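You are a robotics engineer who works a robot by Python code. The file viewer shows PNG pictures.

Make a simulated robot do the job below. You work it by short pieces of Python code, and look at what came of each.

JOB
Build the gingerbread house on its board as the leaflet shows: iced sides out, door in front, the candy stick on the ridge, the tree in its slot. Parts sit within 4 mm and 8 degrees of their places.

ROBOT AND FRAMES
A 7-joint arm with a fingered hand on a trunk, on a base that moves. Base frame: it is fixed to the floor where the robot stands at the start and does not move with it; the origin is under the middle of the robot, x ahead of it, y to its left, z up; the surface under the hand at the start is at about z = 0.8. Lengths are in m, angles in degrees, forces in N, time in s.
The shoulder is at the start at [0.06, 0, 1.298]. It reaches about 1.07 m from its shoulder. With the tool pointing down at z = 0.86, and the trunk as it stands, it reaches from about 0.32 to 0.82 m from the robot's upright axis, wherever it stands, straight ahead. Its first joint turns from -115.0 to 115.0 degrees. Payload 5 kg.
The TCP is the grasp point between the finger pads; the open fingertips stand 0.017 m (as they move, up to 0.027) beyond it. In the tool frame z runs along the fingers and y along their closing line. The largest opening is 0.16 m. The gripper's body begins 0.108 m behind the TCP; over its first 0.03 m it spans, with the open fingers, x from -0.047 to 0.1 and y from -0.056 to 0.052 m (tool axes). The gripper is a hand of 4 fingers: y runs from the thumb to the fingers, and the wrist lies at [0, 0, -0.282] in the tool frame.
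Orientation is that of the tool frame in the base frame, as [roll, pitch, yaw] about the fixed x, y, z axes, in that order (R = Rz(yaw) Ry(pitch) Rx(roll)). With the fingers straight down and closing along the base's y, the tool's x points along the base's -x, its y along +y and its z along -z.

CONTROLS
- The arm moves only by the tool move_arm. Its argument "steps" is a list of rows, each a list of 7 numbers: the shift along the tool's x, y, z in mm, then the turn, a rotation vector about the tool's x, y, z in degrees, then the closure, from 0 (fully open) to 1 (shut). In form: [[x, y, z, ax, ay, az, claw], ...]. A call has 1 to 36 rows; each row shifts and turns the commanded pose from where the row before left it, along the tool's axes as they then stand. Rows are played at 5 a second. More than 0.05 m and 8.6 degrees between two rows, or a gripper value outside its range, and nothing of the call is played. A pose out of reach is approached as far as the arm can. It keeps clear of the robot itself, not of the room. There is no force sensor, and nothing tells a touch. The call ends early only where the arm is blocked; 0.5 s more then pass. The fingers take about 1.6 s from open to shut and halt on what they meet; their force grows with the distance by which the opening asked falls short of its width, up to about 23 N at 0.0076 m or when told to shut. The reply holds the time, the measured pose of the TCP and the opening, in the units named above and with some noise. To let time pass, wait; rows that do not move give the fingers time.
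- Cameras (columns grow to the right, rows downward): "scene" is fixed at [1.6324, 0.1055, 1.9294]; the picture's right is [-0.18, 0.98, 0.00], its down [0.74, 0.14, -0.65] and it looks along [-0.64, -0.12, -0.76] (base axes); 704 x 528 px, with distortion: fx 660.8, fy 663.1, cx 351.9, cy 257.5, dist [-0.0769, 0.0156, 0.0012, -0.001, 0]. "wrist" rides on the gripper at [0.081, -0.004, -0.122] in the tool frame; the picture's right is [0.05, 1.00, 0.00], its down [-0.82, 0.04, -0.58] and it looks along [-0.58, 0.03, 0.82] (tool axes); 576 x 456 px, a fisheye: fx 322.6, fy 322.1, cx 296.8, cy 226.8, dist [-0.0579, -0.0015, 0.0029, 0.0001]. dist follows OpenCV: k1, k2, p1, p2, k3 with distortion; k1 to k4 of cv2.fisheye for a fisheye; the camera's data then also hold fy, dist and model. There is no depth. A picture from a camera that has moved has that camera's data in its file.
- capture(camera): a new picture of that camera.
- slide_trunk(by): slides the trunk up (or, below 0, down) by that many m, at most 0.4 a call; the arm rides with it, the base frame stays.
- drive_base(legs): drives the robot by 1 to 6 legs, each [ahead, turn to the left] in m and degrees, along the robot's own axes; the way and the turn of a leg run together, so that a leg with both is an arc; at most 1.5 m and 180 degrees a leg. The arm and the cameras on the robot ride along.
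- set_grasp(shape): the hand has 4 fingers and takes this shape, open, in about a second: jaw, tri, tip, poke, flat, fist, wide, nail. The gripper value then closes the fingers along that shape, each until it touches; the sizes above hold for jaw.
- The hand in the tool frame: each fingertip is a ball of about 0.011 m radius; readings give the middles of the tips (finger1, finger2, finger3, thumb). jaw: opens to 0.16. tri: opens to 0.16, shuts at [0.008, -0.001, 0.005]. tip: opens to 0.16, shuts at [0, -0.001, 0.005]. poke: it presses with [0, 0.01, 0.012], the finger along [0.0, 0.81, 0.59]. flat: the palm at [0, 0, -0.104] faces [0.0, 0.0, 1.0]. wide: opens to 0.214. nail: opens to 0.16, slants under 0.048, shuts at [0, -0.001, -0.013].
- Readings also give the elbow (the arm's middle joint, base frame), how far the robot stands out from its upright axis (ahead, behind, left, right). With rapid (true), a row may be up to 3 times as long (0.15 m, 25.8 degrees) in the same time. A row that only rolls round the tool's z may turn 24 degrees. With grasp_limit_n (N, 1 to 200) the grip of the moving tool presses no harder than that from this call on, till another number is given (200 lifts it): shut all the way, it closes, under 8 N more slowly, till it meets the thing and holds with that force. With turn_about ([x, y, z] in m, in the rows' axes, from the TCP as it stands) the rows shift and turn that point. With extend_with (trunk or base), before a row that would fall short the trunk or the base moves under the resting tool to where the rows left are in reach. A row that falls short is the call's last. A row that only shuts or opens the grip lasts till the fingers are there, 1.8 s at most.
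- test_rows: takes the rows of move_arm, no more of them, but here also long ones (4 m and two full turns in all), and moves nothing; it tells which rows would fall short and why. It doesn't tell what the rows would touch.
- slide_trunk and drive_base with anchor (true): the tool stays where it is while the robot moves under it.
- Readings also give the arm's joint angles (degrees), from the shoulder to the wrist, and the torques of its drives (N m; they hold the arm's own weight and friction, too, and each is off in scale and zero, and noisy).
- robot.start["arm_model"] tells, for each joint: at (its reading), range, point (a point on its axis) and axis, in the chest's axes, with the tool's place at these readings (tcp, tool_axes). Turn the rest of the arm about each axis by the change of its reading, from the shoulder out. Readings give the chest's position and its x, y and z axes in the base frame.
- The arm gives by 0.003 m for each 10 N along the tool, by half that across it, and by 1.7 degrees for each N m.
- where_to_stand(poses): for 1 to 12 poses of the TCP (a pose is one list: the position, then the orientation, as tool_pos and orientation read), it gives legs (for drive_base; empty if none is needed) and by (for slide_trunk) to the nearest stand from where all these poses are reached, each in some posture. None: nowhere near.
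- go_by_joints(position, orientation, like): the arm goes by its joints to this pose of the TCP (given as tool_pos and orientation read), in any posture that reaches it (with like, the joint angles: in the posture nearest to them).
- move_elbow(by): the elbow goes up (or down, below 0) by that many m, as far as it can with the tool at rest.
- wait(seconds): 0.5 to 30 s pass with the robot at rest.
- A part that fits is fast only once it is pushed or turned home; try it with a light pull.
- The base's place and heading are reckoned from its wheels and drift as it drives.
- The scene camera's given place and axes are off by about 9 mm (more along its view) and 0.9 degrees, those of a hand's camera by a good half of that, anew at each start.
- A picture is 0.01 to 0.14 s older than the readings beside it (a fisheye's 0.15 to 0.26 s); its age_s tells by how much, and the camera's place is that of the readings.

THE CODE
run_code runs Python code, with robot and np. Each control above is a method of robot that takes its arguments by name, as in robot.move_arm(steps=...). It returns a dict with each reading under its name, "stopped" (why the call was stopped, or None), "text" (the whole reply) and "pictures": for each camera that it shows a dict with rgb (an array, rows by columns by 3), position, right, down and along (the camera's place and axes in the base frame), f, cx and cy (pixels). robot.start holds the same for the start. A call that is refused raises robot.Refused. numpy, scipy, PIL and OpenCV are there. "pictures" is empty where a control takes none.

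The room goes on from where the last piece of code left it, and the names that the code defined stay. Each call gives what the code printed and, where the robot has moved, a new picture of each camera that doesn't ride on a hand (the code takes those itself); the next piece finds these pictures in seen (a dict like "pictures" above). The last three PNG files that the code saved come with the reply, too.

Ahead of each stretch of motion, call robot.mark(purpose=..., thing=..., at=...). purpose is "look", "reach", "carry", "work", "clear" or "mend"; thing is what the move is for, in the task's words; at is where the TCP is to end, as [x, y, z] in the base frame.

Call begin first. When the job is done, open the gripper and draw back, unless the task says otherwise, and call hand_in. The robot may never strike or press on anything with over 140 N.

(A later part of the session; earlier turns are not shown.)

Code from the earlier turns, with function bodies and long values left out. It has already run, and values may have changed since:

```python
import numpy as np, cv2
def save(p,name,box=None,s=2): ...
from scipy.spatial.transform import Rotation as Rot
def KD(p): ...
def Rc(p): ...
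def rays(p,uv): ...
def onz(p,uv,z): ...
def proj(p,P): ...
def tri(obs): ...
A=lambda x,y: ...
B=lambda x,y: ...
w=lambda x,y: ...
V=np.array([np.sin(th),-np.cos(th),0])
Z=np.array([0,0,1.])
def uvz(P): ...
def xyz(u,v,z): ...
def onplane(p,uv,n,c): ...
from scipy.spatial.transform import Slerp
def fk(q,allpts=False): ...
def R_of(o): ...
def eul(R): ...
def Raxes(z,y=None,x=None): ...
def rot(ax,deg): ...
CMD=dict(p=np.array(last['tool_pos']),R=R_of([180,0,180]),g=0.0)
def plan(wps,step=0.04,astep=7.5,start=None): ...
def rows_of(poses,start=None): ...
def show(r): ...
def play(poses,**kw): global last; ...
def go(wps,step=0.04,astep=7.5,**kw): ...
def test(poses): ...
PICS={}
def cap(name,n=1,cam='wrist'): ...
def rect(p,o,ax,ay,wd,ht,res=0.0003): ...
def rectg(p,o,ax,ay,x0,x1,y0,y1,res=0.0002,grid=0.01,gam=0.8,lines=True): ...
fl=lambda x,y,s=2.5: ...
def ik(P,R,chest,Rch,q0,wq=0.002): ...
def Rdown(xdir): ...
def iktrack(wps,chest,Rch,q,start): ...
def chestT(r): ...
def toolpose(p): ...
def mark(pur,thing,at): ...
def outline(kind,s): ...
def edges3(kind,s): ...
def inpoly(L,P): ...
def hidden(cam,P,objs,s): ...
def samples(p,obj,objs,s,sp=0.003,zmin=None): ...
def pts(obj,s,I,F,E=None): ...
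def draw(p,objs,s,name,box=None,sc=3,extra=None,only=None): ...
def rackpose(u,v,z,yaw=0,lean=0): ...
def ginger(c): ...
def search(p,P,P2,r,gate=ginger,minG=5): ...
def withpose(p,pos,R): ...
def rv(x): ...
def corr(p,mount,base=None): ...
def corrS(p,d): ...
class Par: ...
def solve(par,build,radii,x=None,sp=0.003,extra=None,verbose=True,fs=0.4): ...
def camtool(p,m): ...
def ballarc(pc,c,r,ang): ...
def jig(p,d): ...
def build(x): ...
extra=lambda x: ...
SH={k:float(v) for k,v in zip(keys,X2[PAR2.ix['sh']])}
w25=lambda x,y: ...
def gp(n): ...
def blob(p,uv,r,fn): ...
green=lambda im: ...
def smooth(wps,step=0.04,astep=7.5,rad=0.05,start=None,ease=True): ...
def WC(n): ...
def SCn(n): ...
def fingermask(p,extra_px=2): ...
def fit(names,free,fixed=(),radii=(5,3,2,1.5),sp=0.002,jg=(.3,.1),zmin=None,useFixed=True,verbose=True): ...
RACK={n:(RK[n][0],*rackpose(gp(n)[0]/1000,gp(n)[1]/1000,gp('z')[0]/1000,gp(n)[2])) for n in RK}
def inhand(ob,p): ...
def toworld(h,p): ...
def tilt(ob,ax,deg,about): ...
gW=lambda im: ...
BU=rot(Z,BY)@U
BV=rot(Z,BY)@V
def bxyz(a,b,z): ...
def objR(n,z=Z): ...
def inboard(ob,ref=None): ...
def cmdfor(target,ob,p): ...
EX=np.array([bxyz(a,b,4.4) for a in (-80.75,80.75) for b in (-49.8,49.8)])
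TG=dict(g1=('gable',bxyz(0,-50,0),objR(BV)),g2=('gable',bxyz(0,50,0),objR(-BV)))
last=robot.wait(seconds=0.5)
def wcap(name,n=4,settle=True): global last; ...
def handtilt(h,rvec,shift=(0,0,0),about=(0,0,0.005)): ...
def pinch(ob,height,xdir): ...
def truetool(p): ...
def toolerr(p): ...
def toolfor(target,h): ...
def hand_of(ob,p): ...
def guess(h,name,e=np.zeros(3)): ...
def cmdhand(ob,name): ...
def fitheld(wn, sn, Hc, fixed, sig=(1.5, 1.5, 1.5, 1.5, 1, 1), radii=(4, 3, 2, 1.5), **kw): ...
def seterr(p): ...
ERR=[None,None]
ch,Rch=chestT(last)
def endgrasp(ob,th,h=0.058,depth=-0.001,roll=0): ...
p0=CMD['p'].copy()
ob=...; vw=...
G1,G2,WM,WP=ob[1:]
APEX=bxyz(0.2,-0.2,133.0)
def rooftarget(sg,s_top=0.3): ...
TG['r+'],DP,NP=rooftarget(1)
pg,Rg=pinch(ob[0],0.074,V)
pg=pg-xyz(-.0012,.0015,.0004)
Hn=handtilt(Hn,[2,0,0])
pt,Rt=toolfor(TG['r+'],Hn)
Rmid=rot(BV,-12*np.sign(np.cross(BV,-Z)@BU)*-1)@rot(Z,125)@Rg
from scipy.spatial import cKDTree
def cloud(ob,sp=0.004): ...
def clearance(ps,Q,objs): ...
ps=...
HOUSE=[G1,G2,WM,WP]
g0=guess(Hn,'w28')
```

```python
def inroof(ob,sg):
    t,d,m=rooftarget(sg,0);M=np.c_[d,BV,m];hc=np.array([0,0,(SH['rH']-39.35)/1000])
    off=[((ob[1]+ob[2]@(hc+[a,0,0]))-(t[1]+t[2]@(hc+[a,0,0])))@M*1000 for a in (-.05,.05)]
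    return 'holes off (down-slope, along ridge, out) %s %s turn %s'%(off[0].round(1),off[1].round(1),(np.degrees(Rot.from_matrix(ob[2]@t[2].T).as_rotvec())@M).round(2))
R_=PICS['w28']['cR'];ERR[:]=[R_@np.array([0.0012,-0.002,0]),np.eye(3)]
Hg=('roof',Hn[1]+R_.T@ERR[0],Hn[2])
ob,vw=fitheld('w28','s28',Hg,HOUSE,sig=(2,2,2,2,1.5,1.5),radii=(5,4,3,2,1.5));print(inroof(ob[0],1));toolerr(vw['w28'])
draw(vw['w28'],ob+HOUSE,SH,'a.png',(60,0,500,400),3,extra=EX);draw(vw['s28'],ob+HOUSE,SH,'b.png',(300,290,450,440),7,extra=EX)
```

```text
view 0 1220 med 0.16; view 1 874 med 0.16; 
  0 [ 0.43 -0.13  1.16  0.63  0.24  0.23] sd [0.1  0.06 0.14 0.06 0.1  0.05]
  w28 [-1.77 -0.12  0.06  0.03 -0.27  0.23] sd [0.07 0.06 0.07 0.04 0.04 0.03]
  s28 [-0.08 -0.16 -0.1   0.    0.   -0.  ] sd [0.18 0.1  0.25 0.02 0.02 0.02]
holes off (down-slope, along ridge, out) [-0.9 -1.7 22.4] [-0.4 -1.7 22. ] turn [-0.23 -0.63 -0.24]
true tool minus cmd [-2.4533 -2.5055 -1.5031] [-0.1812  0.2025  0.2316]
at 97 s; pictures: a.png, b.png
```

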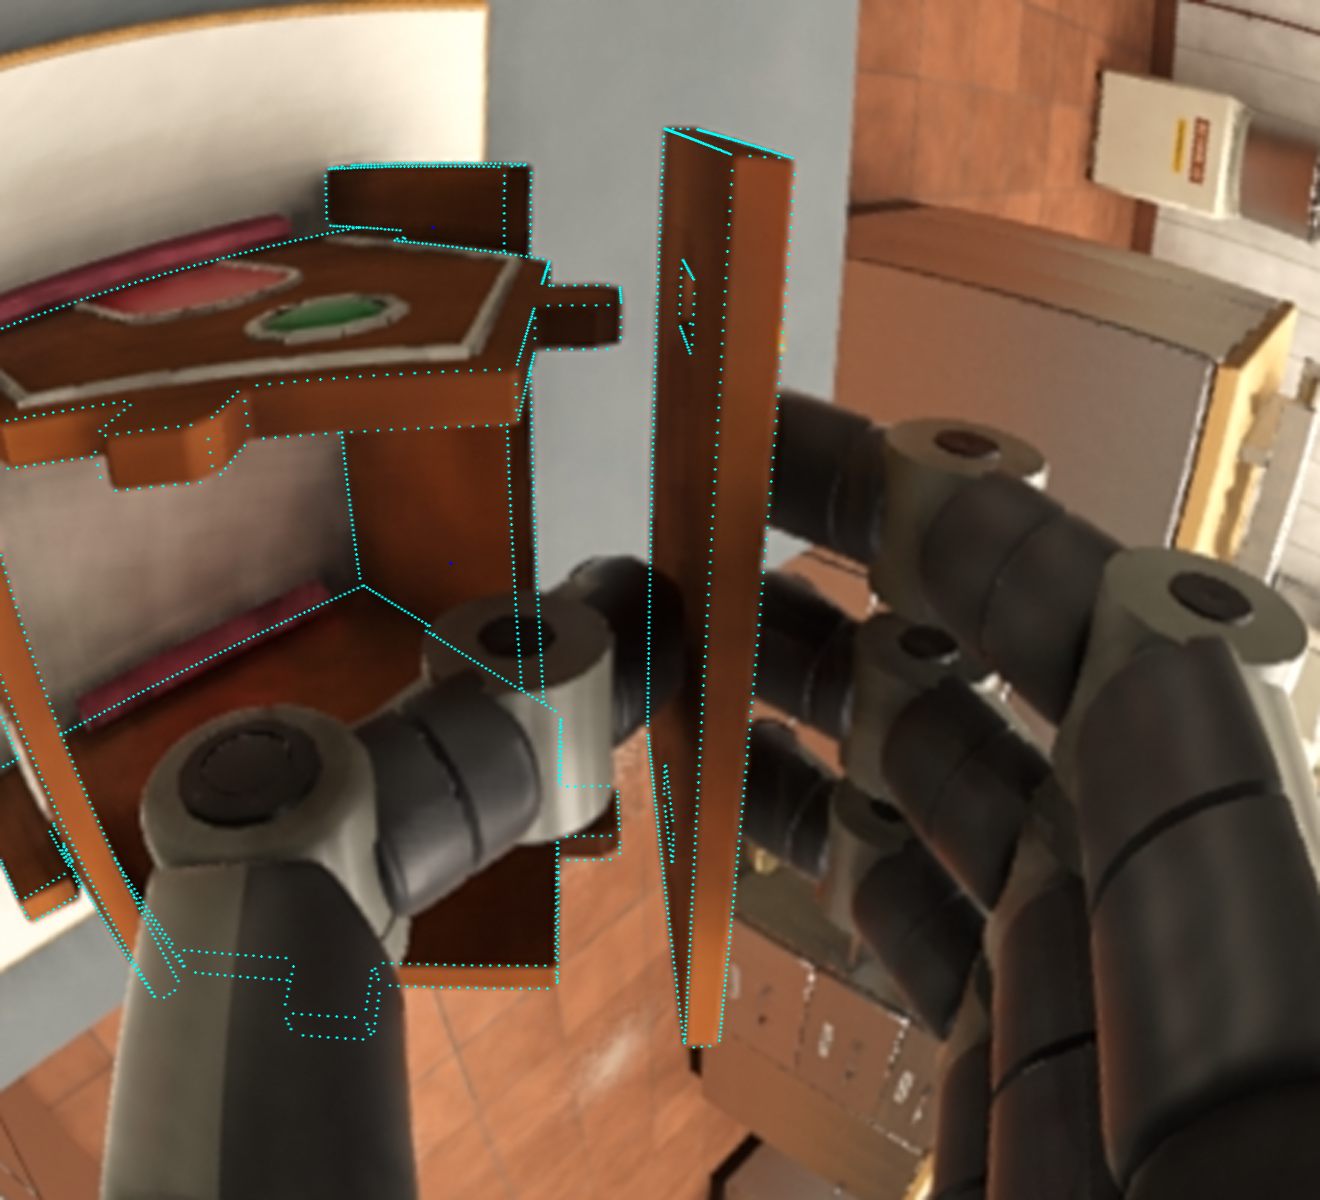

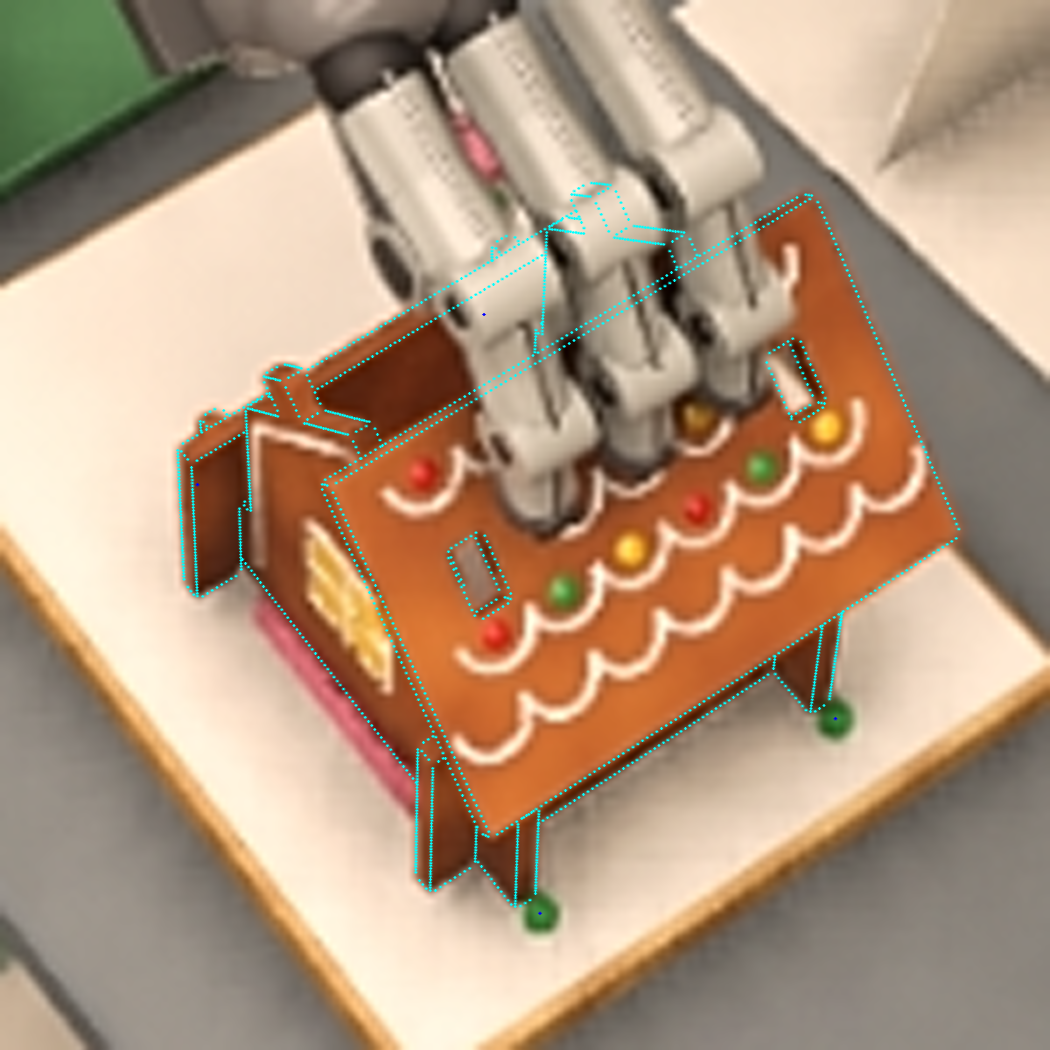

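```python
Hc=cmdhand(ob[0],'w28');seterr(vw['w28']);pt,Rt=cmdfor(TG['r+'],ob[0],PICS['w28'])
go([(pt+0.014*NP,Rt,1,0.005)])
wcap('w29');cap('s29',4,'scene')
ob,vw=fitheld('w29','s29',Hc,HOUSE);print(inroof(ob[0],1))
draw(vw['w29'],ob+HOUSE,SH,'a.png',(60,0,500,400),3,extra=EX);draw(vw['s29'],ob+HOUSE,SH,'b.png',(300,290,450,440),7,extra=EX)
```

```text
t 97.4 pos [0.9948, 0.0349, 0.9495] uvz [0.6907 0.7168 0.9495] ori [128.7, -0.2, 134.7] w 0.002 stopped None
  q [35.1, 74.4, 34.1, 71.6, 10.5, 55.2, -130.1] tq [0.37, -30.28, 8.41, -6.83, 1.3, 1.03, 0.17]
  err mm [-0.884  -0.6928 -0.2607] deg [-0.3213  0.1409  0.0615]
w29 tool [0.6916 0.7166 0.9488] minus cmd mm [-0.1988 -0.3762 -0.9894] deg [-0.0219 -0.4359 -0.0318] w 0.002
view 0 1173 med 0.16; view 1 882 med 0.15; 
  0 [-0.45 -0.07 -0.3   0.29 -0.13 -0.02] sd [0.1  0.06 0.14 0.06 0.1  0.05]
  w29 [ 0.58 -0.17 -0.02 -0.15  0.25 -0.  ] sd [0.07 0.05 0.07 0.04 0.04 0.03]
  s29 [-0.05 -0.13 -0.1   0.    0.   -0.  ] sd [0.18 0.1  0.25 0.02 0.02 0.02]
holes off (down-slope, along ridge, out) [ 0.7  0.5 14.1] [ 0.5  0.5 14.1] turn [ 0.02 -0.29  0.13]
at 98 s; pictures: scene, a.png, b.png
```

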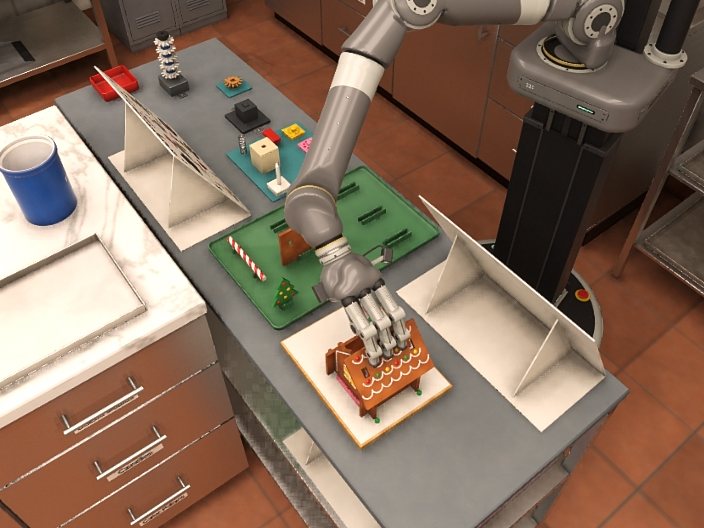

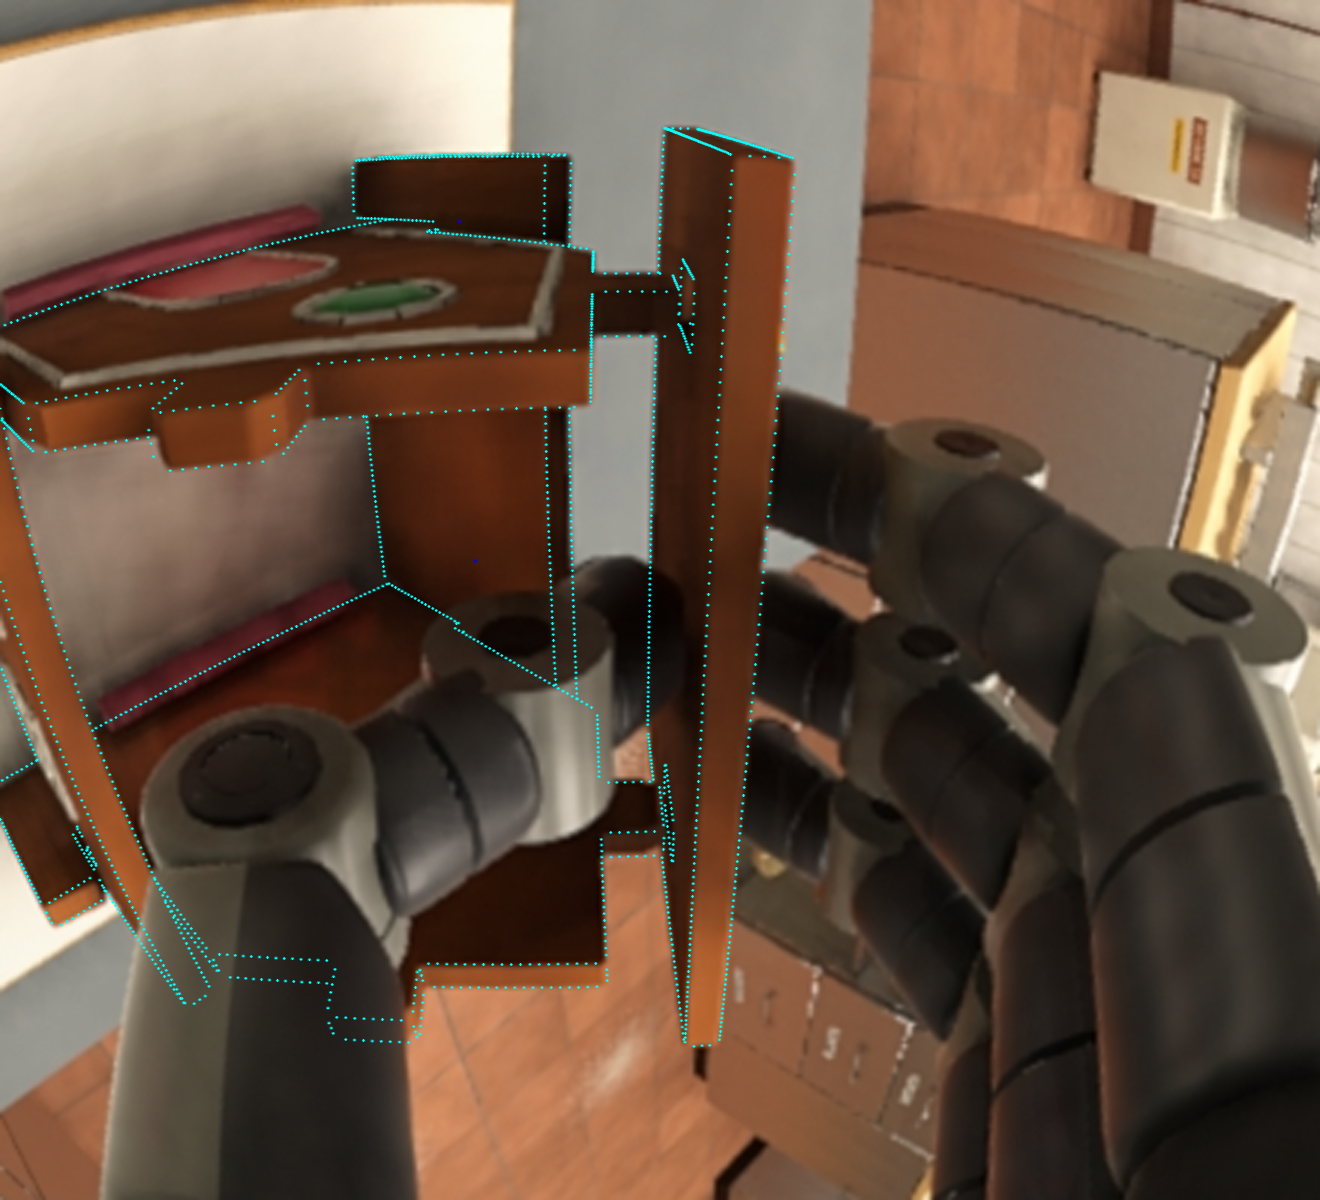

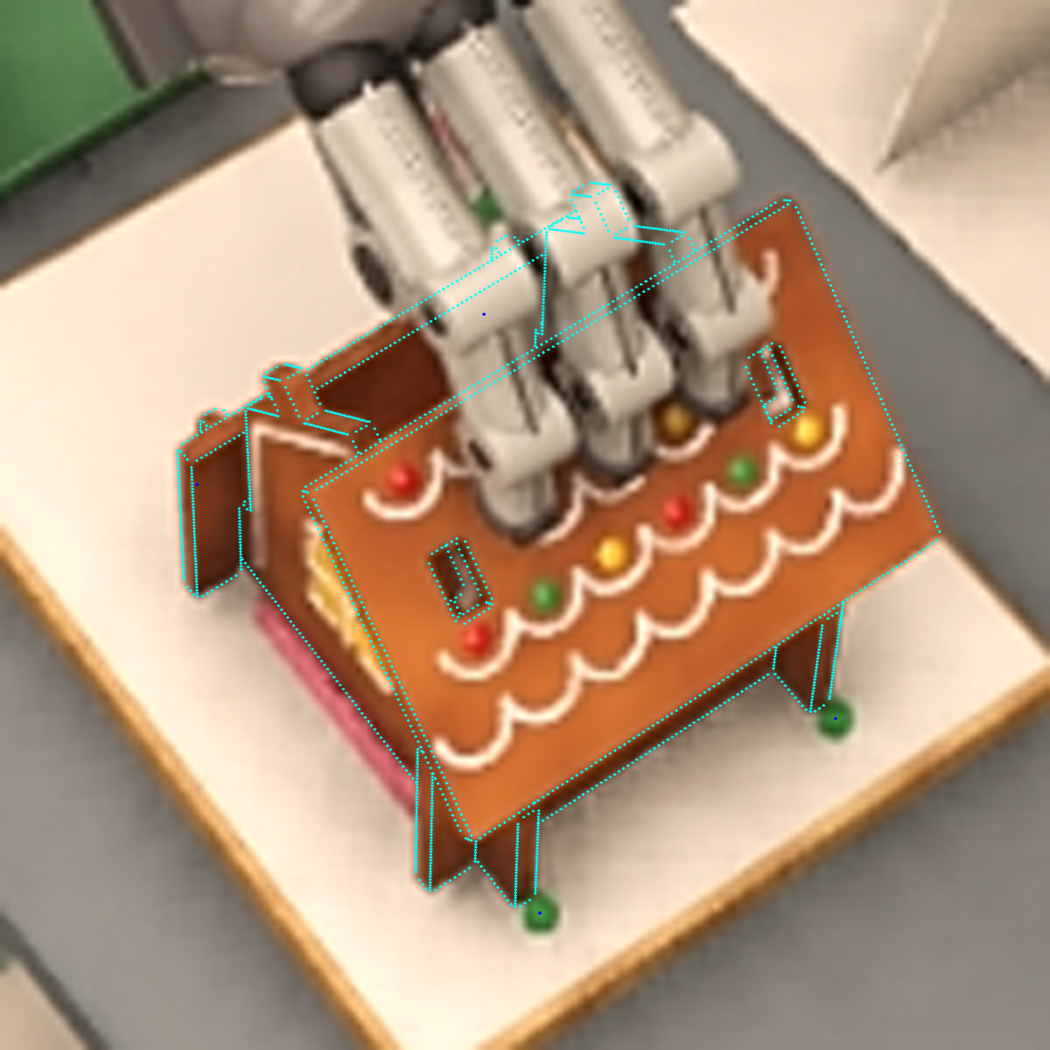

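```python
Hc=cmdhand(ob[0],'w29');seterr(vw['w29']);pt,Rt=cmdfor(TG['r+'],ob[0],PICS['w29'])
go([(pt+0.006*NP,Rt,1,0.004),(pt+0.0005*NP+0.001*DP,Rt,1,0.003)])
wcap('w30');cap('s30',4,'scene')
ob,vw=fitheld('w30','s30',Hc,HOUSE);print(inroof(ob[0],1))
draw(vw['w30'],ob+HOUSE,SH,'a.png',(60,0,500,400),3,extra=EX);draw(vw['s30'],ob+HOUSE,SH,'b.png',(300,290,450,440),7,extra=EX)
```

```text
t 99.2 pos [0.9883, 0.0285, 0.9397] uvz [0.6816 0.7162 0.9397] ori [128.3, 0.2, 134.6] w 0.002 stopped None
  q [36.1, 75.7, 34.2, 71.1, 10.1, 55.5, -131.6] tq [-0.42, -29.98, 8.02, -6.64, 1.07, 0.83, 0.27]
  err mm [-0.4695 -0.9851  0.116 ] deg [-0.4525 -0.1456  0.0317]
w30 tool [0.6812 0.7153 0.9389] minus cmd mm [-1.4817 -0.6006 -0.7137] deg [-0.2632 -0.2574 -0.0687] w 0.002
view 0 1003 med 0.16; view 1 900 med 0.16; 
  0 [-0.1  -0.34  0.9  -0.06  0.11  0.05] sd [0.1  0.07 0.14 0.07 0.1  0.06]
  w30 [-0.07 -0.17  0.52 -0.13 -0.17  0.04] sd [0.07 0.05 0.09 0.04 0.05 0.03]
  s30 [-0.06 -0.15 -0.06  0.    0.   -0.  ] sd [0.18 0.1  0.25 0.02 0.02 0.02]
holes off (down-slope, along ridge, out) [0.3 0.1 0.9] [0.5 0.1 0.8] turn [-0.05  0.06 -0.11]
at 100 s; pictures: scene, a.png, b.png
```

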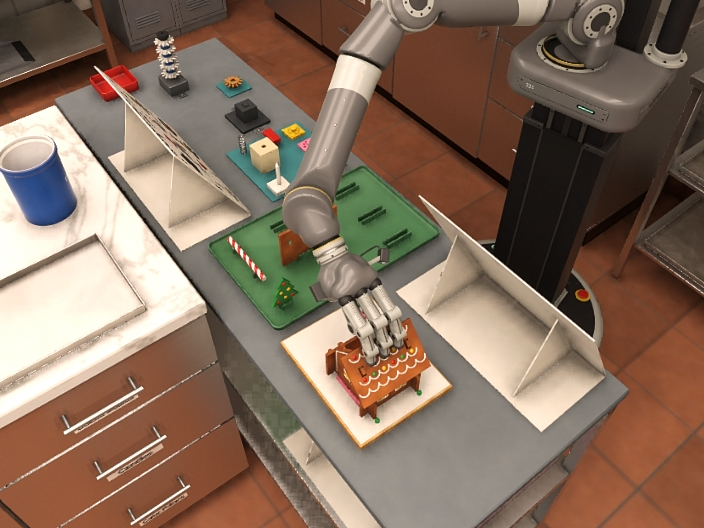

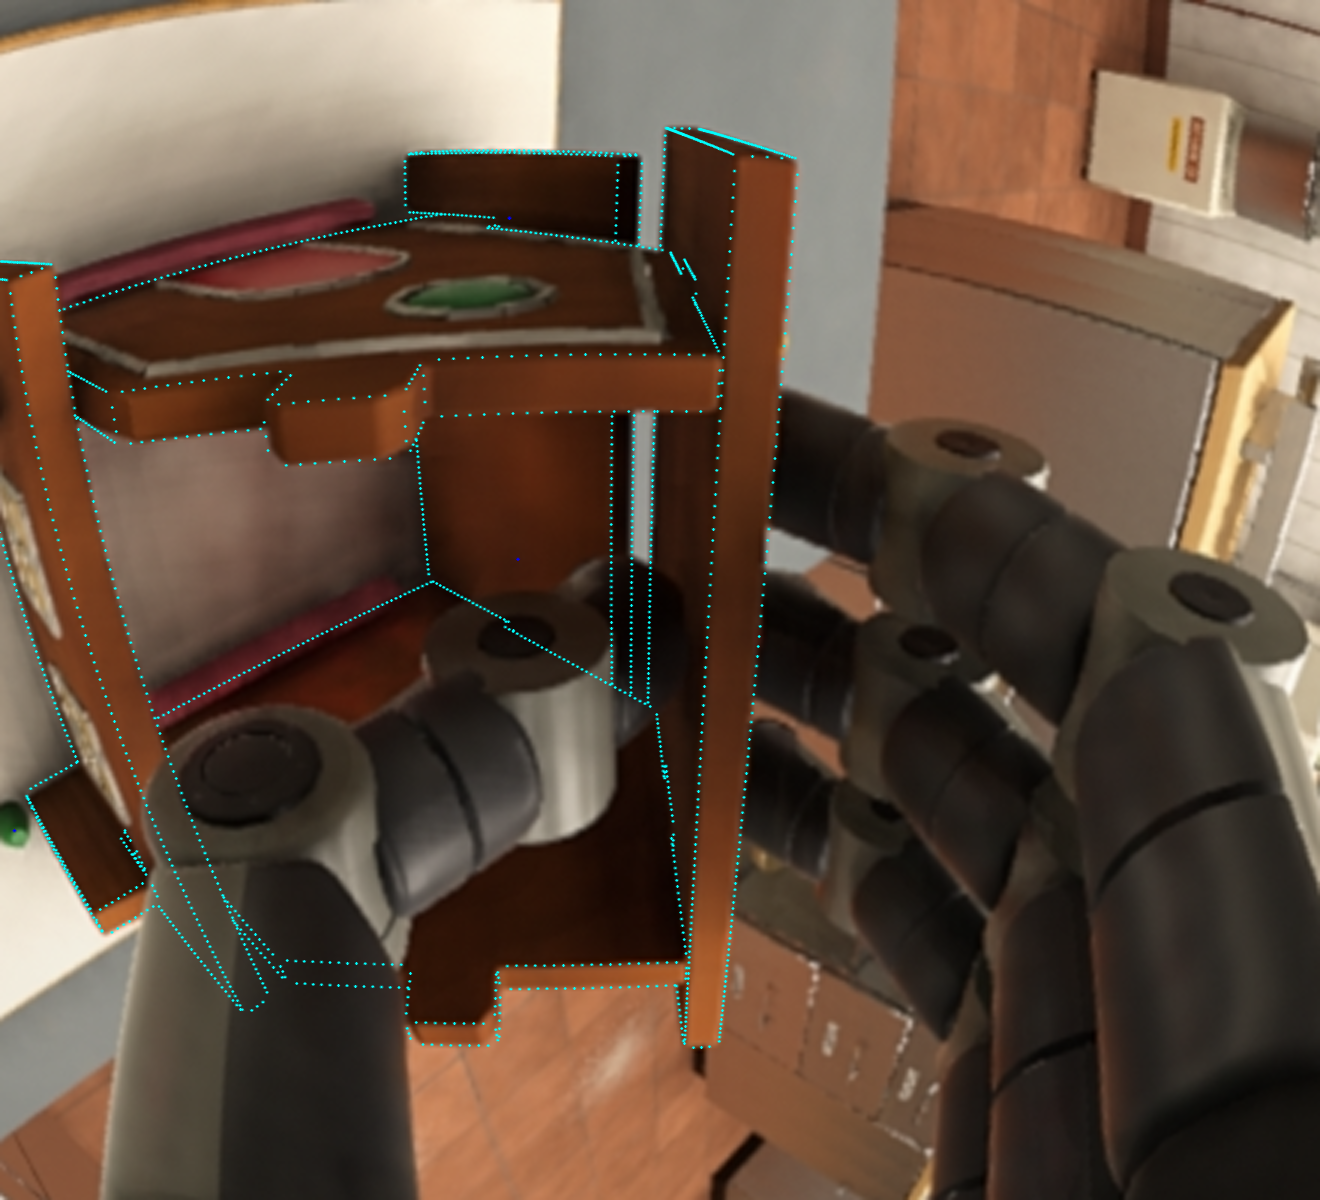

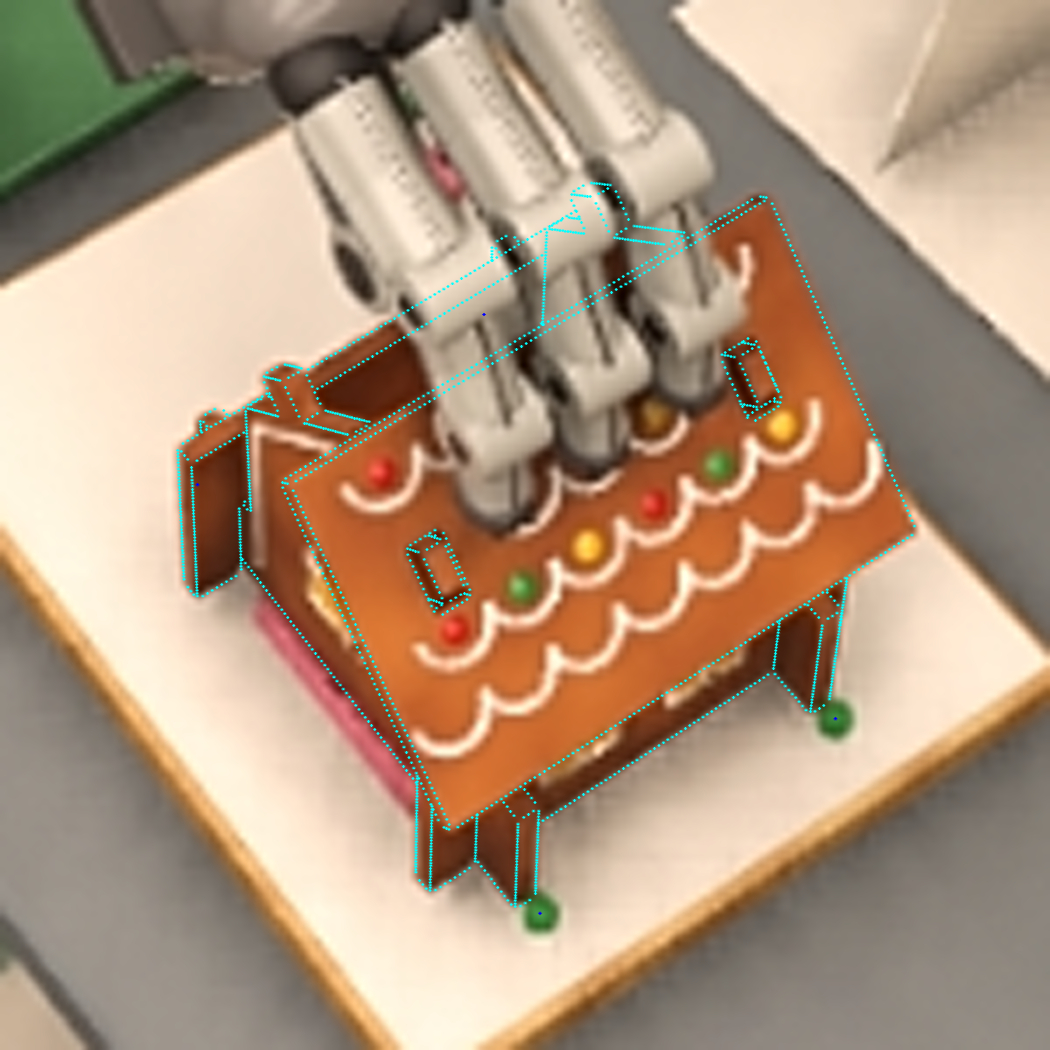

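```python
R1=ob[0]
def scn_in_tool(sn):
    p=SCn(sn);return withpose(p,p['cR'].T@(np.array(p['position'])-p['cp']),p['cR'].T@Rc(p))
print('box',tri([(scn_in_tool('s25'),(362.9,348.9)),(scn_in_tool('s30'),(322,291)),(scn_in_tool('s26'),(360,176))]))
save(PICS['s30'],'a.png',(270,130,450,370),5);save(PICS['s26'],'b.png',(240,70,420,270),5)
for dz in (-0.12,):
    P,R=endgrasp(RACK['r1'],17);c=ch+dz*Z;q=np.array(last['joint angles']);s=dict(CMD)
    for p,r,g in plan([(CMD['p']-0.06*DP,None,0),(P-dz*Z+0.04*Z,R,0)],0.08,20,start=s):
        q,e_=ik(p,r,ch,Rch,q);print(np.round(q),round(e_,2))
    print(uvz(P),uvz(P-0.282*R[:,2]))
```

```text
box (array([-0.0515, -0.0046, -0.139 ]), [0.0024, 0.0059, 0.0039])
[  28.   66.   14.   73.   28.   69. -146.] 0.0
[  29.   67.    4.   70.   28.   85. -140.] 0.0
[  33.   70.    0.   66.   23.   99. -132.] 0.0
[  39.   73.   -1.   61.   16.  112. -122.] 0.0
[  45.   77.   -1.   55.    9.  124. -112.] 0.0
[  51.   82.   -1.   47.    2.  136. -101.] 0.0
[0.3124 0.61   0.8624] [0.0428 0.6035 0.9449]
at 100 s; pictures: a.png, b.png
```

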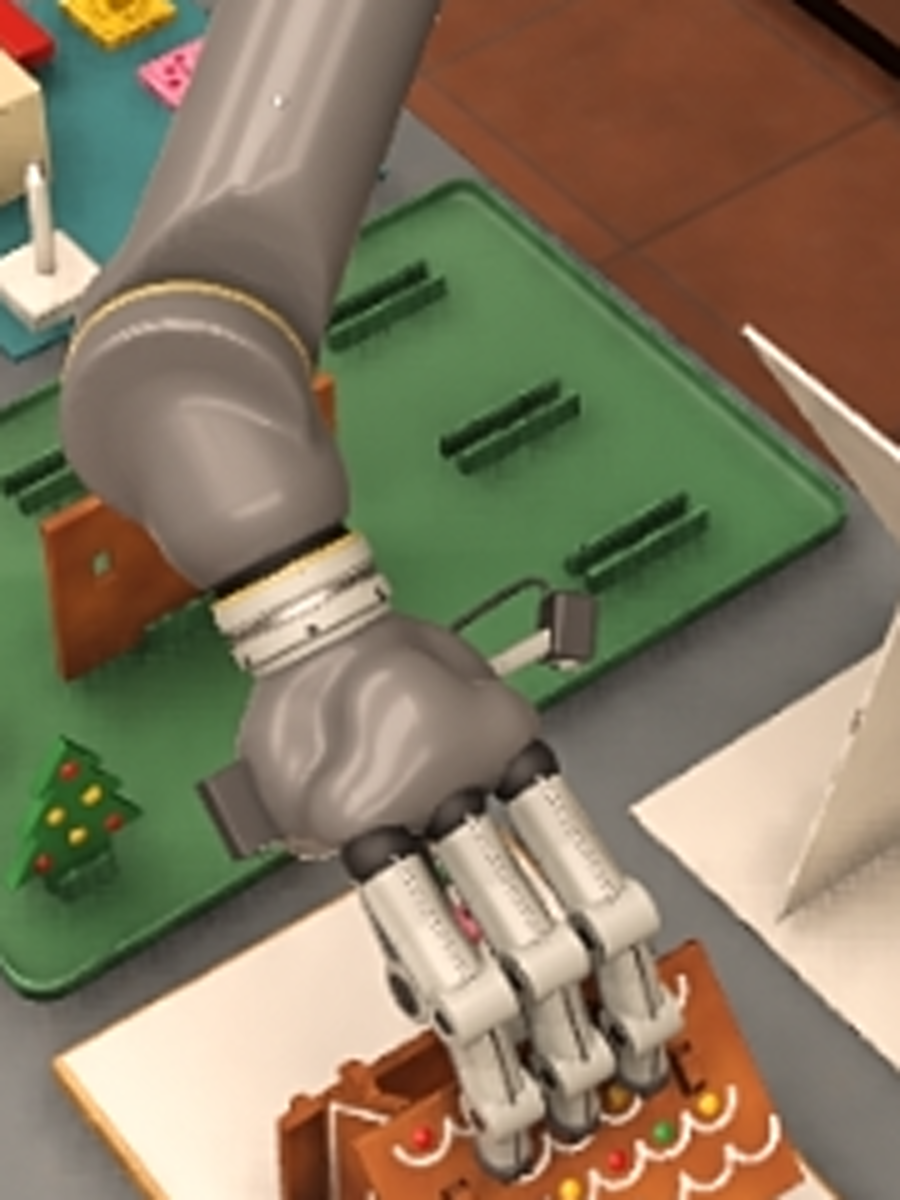

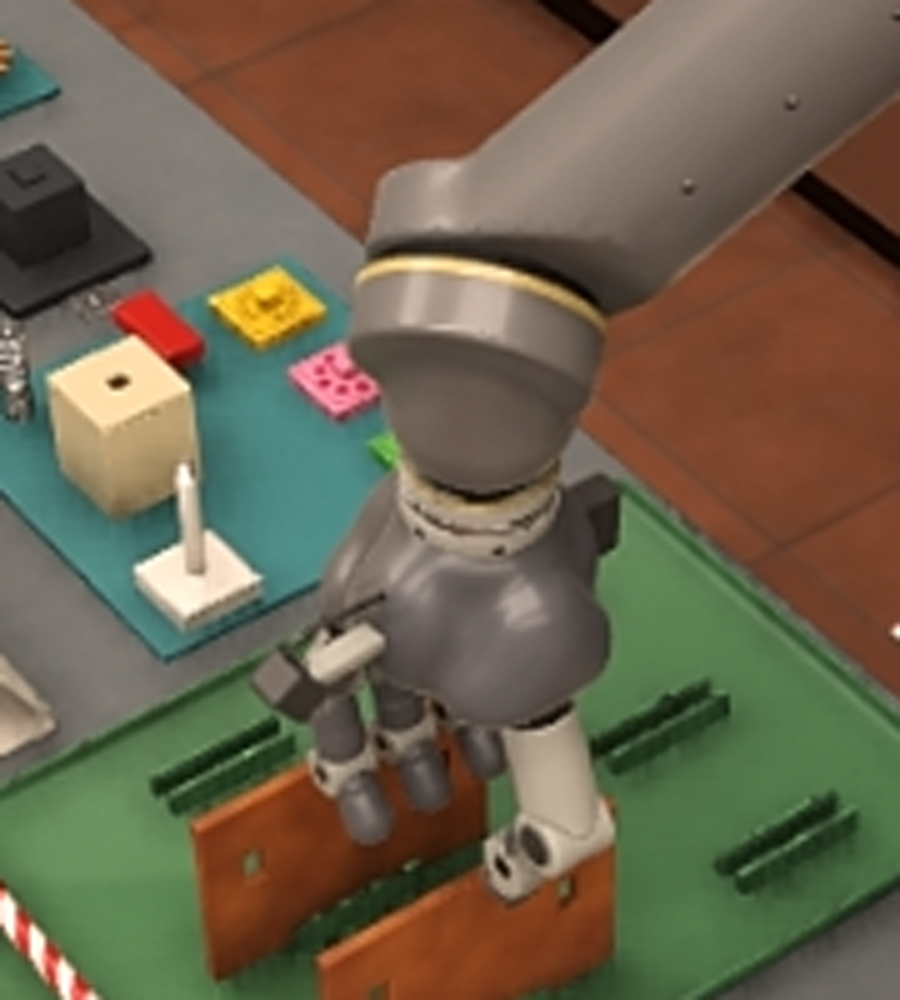

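```python
PE,RE=endgrasp(RACK['r1'],16.5,h=0.058,depth=0.0)
p0=CMD['p'].copy();s1=dict(p=p0,R=CMD['R'],g=0.8)
pre=PE+0.16*Z
ps2=smooth([(p0-0.075*DP,None,0.8),(p0-0.075*DP+xyz(-.06,-.02,.035),Slerp([0,1],Rot.from_matrix([CMD['R'],RE]))(0.2).as_matrix(),0.6),(pre,RE,0.0)],start=s1,rad=0.02,step=0.035,astep=8)
test(ps2)
mark('clear','first roof',p0-0.075*DP)
play(plan([(None,None,0.8)]))
mark('reach','second roof',PE)
play(ps2)
last=robot.set_grasp(shape='wide');CMD['g']=0.0;print(last['text'])
cap('w31',3);cap('s31',4,'scene')
ob,vw=fit(['s31'],[(*R1,[1,1,1,1,1,1]),(*G1,[1,1,.3,1,.3,1]),(*G2,[1,1,.3,1,.3,1]),(*WM,[1,1,.5,1,1,1]),(*WP,[1,1,.5,1,1,1])],[RACK['r1']],radii=(3,2,1.5),zmin=0.011,sp=0.003)
print(inroof(ob[0],1))
for o_,k in zip(ob[1:],['g1','g2','w-','w+']): print(k,inboard(o_,TG[k]))
draw(WC('w31'),[RACK['r1']]+ob,SH,'a.png',None,2);draw(vw['s31'],ob,SH,'b.png',(300,290,450,440),7,extra=EX)
```

```text
every row is in reach
fingertips at the last pose, as now bent (base frame): [[0.68, -0.175, 1.05], [0.674, -0.181, 1.021], [0.668, -0.188, 0.992], [0.654, -0.166, 1.021]]
t 101.1 pos [0.9885, 0.0288, 0.9393] uvz [0.682  0.7162 0.9393] ori [128.3, 0.2, 134.6] w 0.0308 stopped None
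  q [36.1, 75.7, 34.2, 71.1, 10.1, 55.4, -131.6] tq [0.44, -30.48, 8.16, -6.65, 1.21, 0.89, 0.21]
  err mm [-0.2695 -0.6851 -0.284 ] deg [-0.4525 -0.1456  0.0317]
t 104.8 pos [0.6594, -0.1776, 1.0236] uvz [0.3085 0.6092 1.0236] ori [179.1, -73.4, 47.6] w 0.16 stopped None
  q [57.8, 82.2, 13.4, 46.6, -6.7, 129.5, -93.0] tq [-0.04, -33.06, 3.39, -9.05, 1.4, 1.65, 0.08]
  err mm [-2.5122 -1.7029  0.906 ] deg [-0.2477 -0.1199  0.0538]
time_s: 105.7
tool_pos: [0.6598, -0.1777, 1.0238]
orientation: [178.9, -73.4, 47.7]
width: 0.2117
shape: wide
fingertips: [[0.0297, 0.1171, -0.0093], [0.0, 0.1175, -0.0104], [-0.0305, 0.1178, -0.0092], [-0.0008, -0.1196, -0.0152]]
joint angles: [57.8, 82.2, 13.5, 46.5, -6.8, 129.6, -93.0]
joint torques: [-0.15, -32.57, 3.11, -8.9, 1.52, 1.46, 0.11]
elbow: [0.3979, -0.0441, 1.3112]
trunk travel left (down, up): [-0.907, 0.083]
robot x, y, heading: [0.3195, 0.3725, -29.6]
stands out: [0.695, 0.302, 0.345, 0.635]
chest position: [0.3192, 0.3706, 1.2978]
chest axes: [[0.8702, -0.4927, -0.0001], [0.4927, 0.8702, 0.0002], [0.0, -0.0002, 1.0]]
view 0 903 med 0.12; 
  0 [ 0.09 -0.22  0.03 -0.64 -0.04 -0.14] sd [0.4  0.86 0.35 0.52 0.18 0.34]
  1 [-0.04  0.01  0.01 -0.16  0.1  -0.08] sd [0.36 0.32 0.29 0.35 0.25 0.27]
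  2 [ 0.2   0.12 -0.01  0.   -0.05 -0.07] sd [0.39 0.3  0.3  0.3  0.26 0.24]
  3 [-0.18  0.05  0.01 -0.09 -0.28  0.09] sd [0.42 0.4  0.48 0.51 0.6  0.39]
  4 [ 0.29 -0.13  0.01  0.08  0.07 -0.01] sd [0.48 0.6  0.49 0.85 0.82 0.28]
  s31 [ 0.07 -0.04 -0.11  0.    0.   -0.  ] sd [0.22 0.14 0.24 0.02 0.02 0.02]
holes off (down-slope, along ridge, out) [0.3 0.  0.9] [0.4 0.  1. ] turn [ 0.09  0.7  -0.07]
g1 at [  0.1 -50.3   0.1] off [ 0.1 -0.3  0.1] turn [ 0.19  0.19 -0.33]
g2 at [ 0.6 49.  -0. ] off [ 0.6 -1.  -0. ] turn [ 0.32  0.25 -0.77]
w- at [-55.2   0.    0.6] off [-0.6  0.2  0.6] turn [-0.55 -0.41  0.38]
w+ at [54.7 -0.8  0.1] off [-0.2 -0.8  0.1] turn [-0.14 -0.13 -0.02]
at 106 s; pictures: scene, a.png, b.png
```

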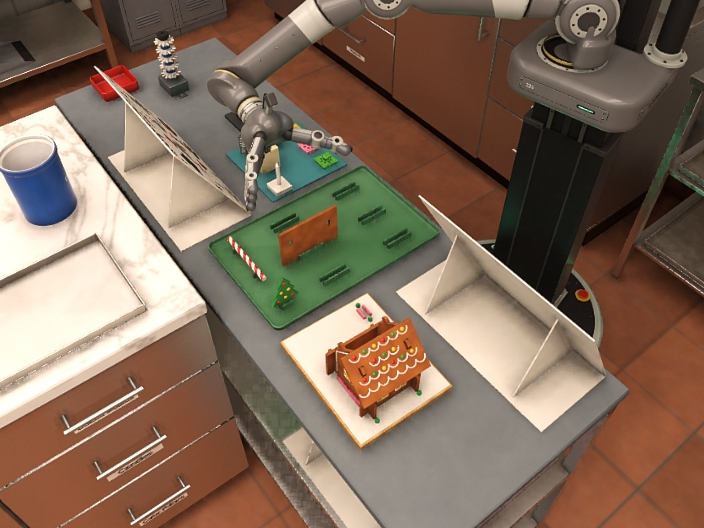

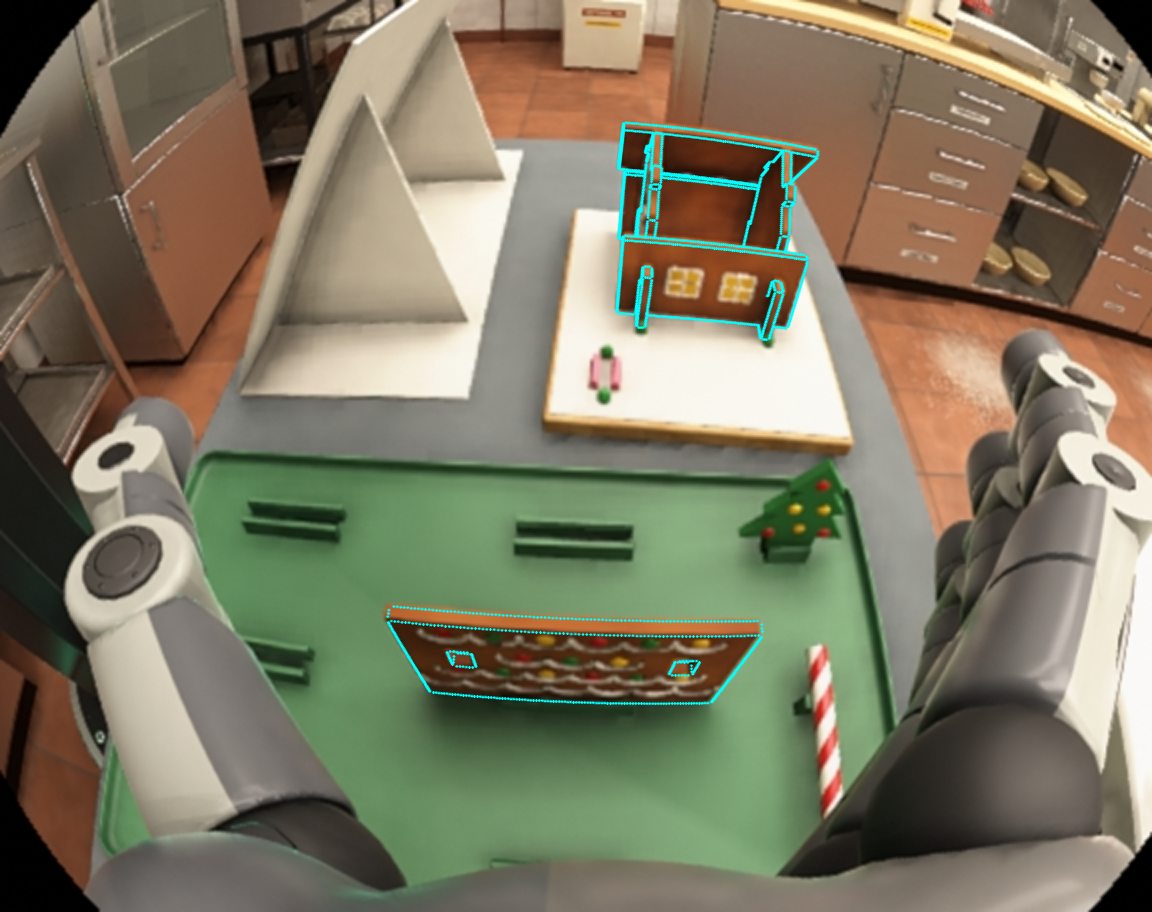

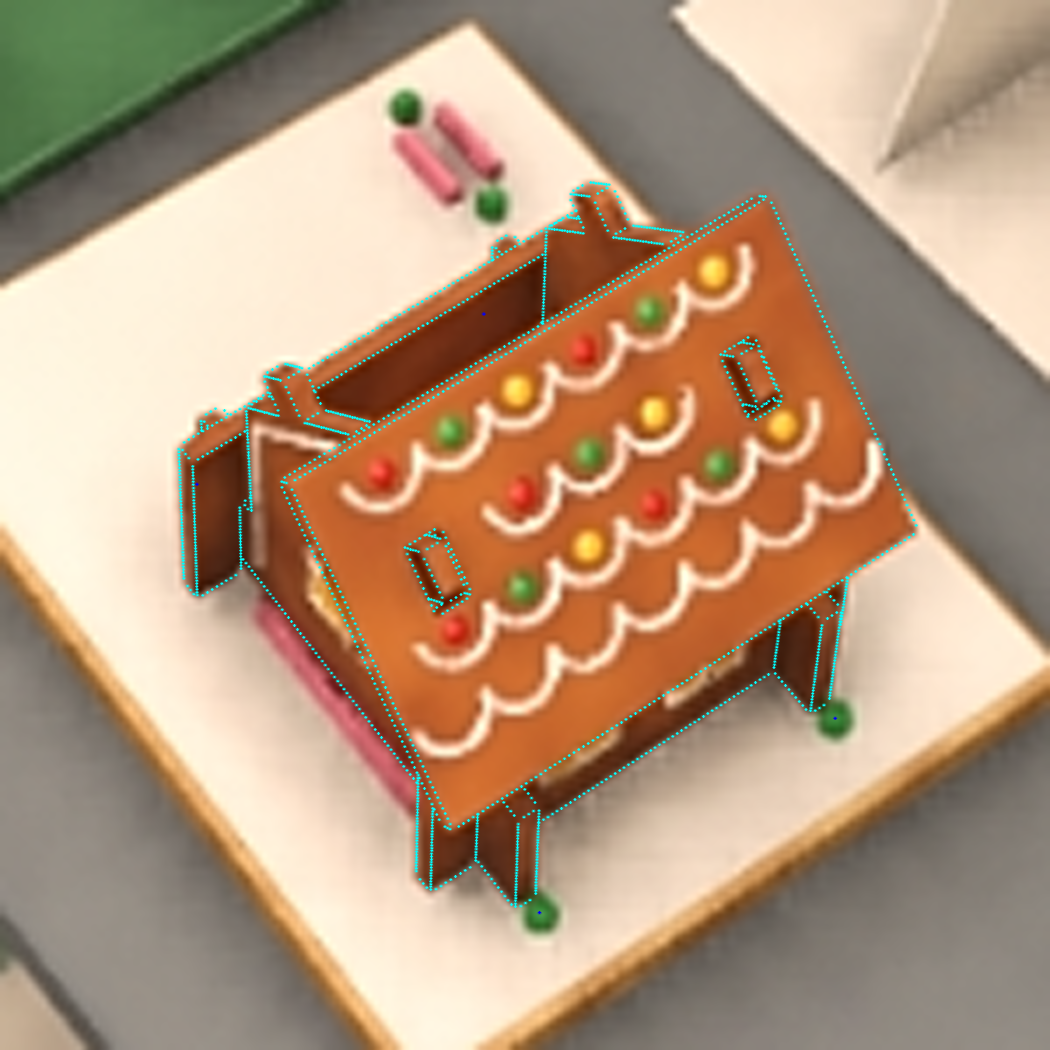

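```python
R1=ob[0];HOUSE=[G1,G2,WM,WP,R1]
mark('reach','second roof',PE)
c0=np.array(last['chest position'])
last=robot.slide_trunk(by=-0.12);show(last);print(last['chest position'],last['trunk travel left (down, up)'])
CMD['p']=CMD['p']-0.12*Z
wcap('w32');cap('s32',4,'scene')
ob,vw=fit(['w32','s32'],[(*RACK['r1'],[.5,.5,.5,.3,.3,.3])],HOUSE,radii=(5,4,3,2,1.5),zmin=0.011,sp=0.003,jg=(2,.4))
e=toolerr(vw['w32'])
draw(vw['w32'],ob+HOUSE,SH,'a.png',None,2);save(PICS['s32'],'b.png',(180,60,400,300),5)
```

```text
t 107.6 pos [0.6588, -0.1778, 0.9031] uvz [0.3079 0.6089 0.9031] ori [179.0, -73.4, 47.6] w 0.2126 stopped None
  q [57.1, 82.3, 11.7, 46.3, -5.8, 130.4, -94.1] tq [0.71, -33.26, 2.56, -9.29, 1.48, 1.54, 0.11]
[0.3207, 0.3713, 1.1806] [-0.787, 0.203]
w32 tool [0.3091 0.6081 0.9041] minus cmd mm [-2.3619 -1.8683  1.3692] deg [-0.3316 -0.3011  0.2077] w 0.2126
view 0 823 med 0.21; view 1 899 med 0.12; 
  0 [-0.17 -0.11 -0.02 -0.04 -0.    0.02] sd [0.22 0.24 0.3  0.13 0.11 0.08]
  w32 [ 1.15 -0.96  0.63  0.1  -0.07 -0.  ] sd [0.32 0.21 0.32 0.08 0.07 0.04]
  s32 [ 0.04 -0.05 -0.09 -0.    0.   -0.01] sd [0.18 0.1  0.25 0.02 0.02 0.02]
true tool minus cmd [-2.3114 -0.3703  2.0013] [-0.3166 -0.185   0.2033]
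at 108 s; pictures: scene, a.png, b.png
```

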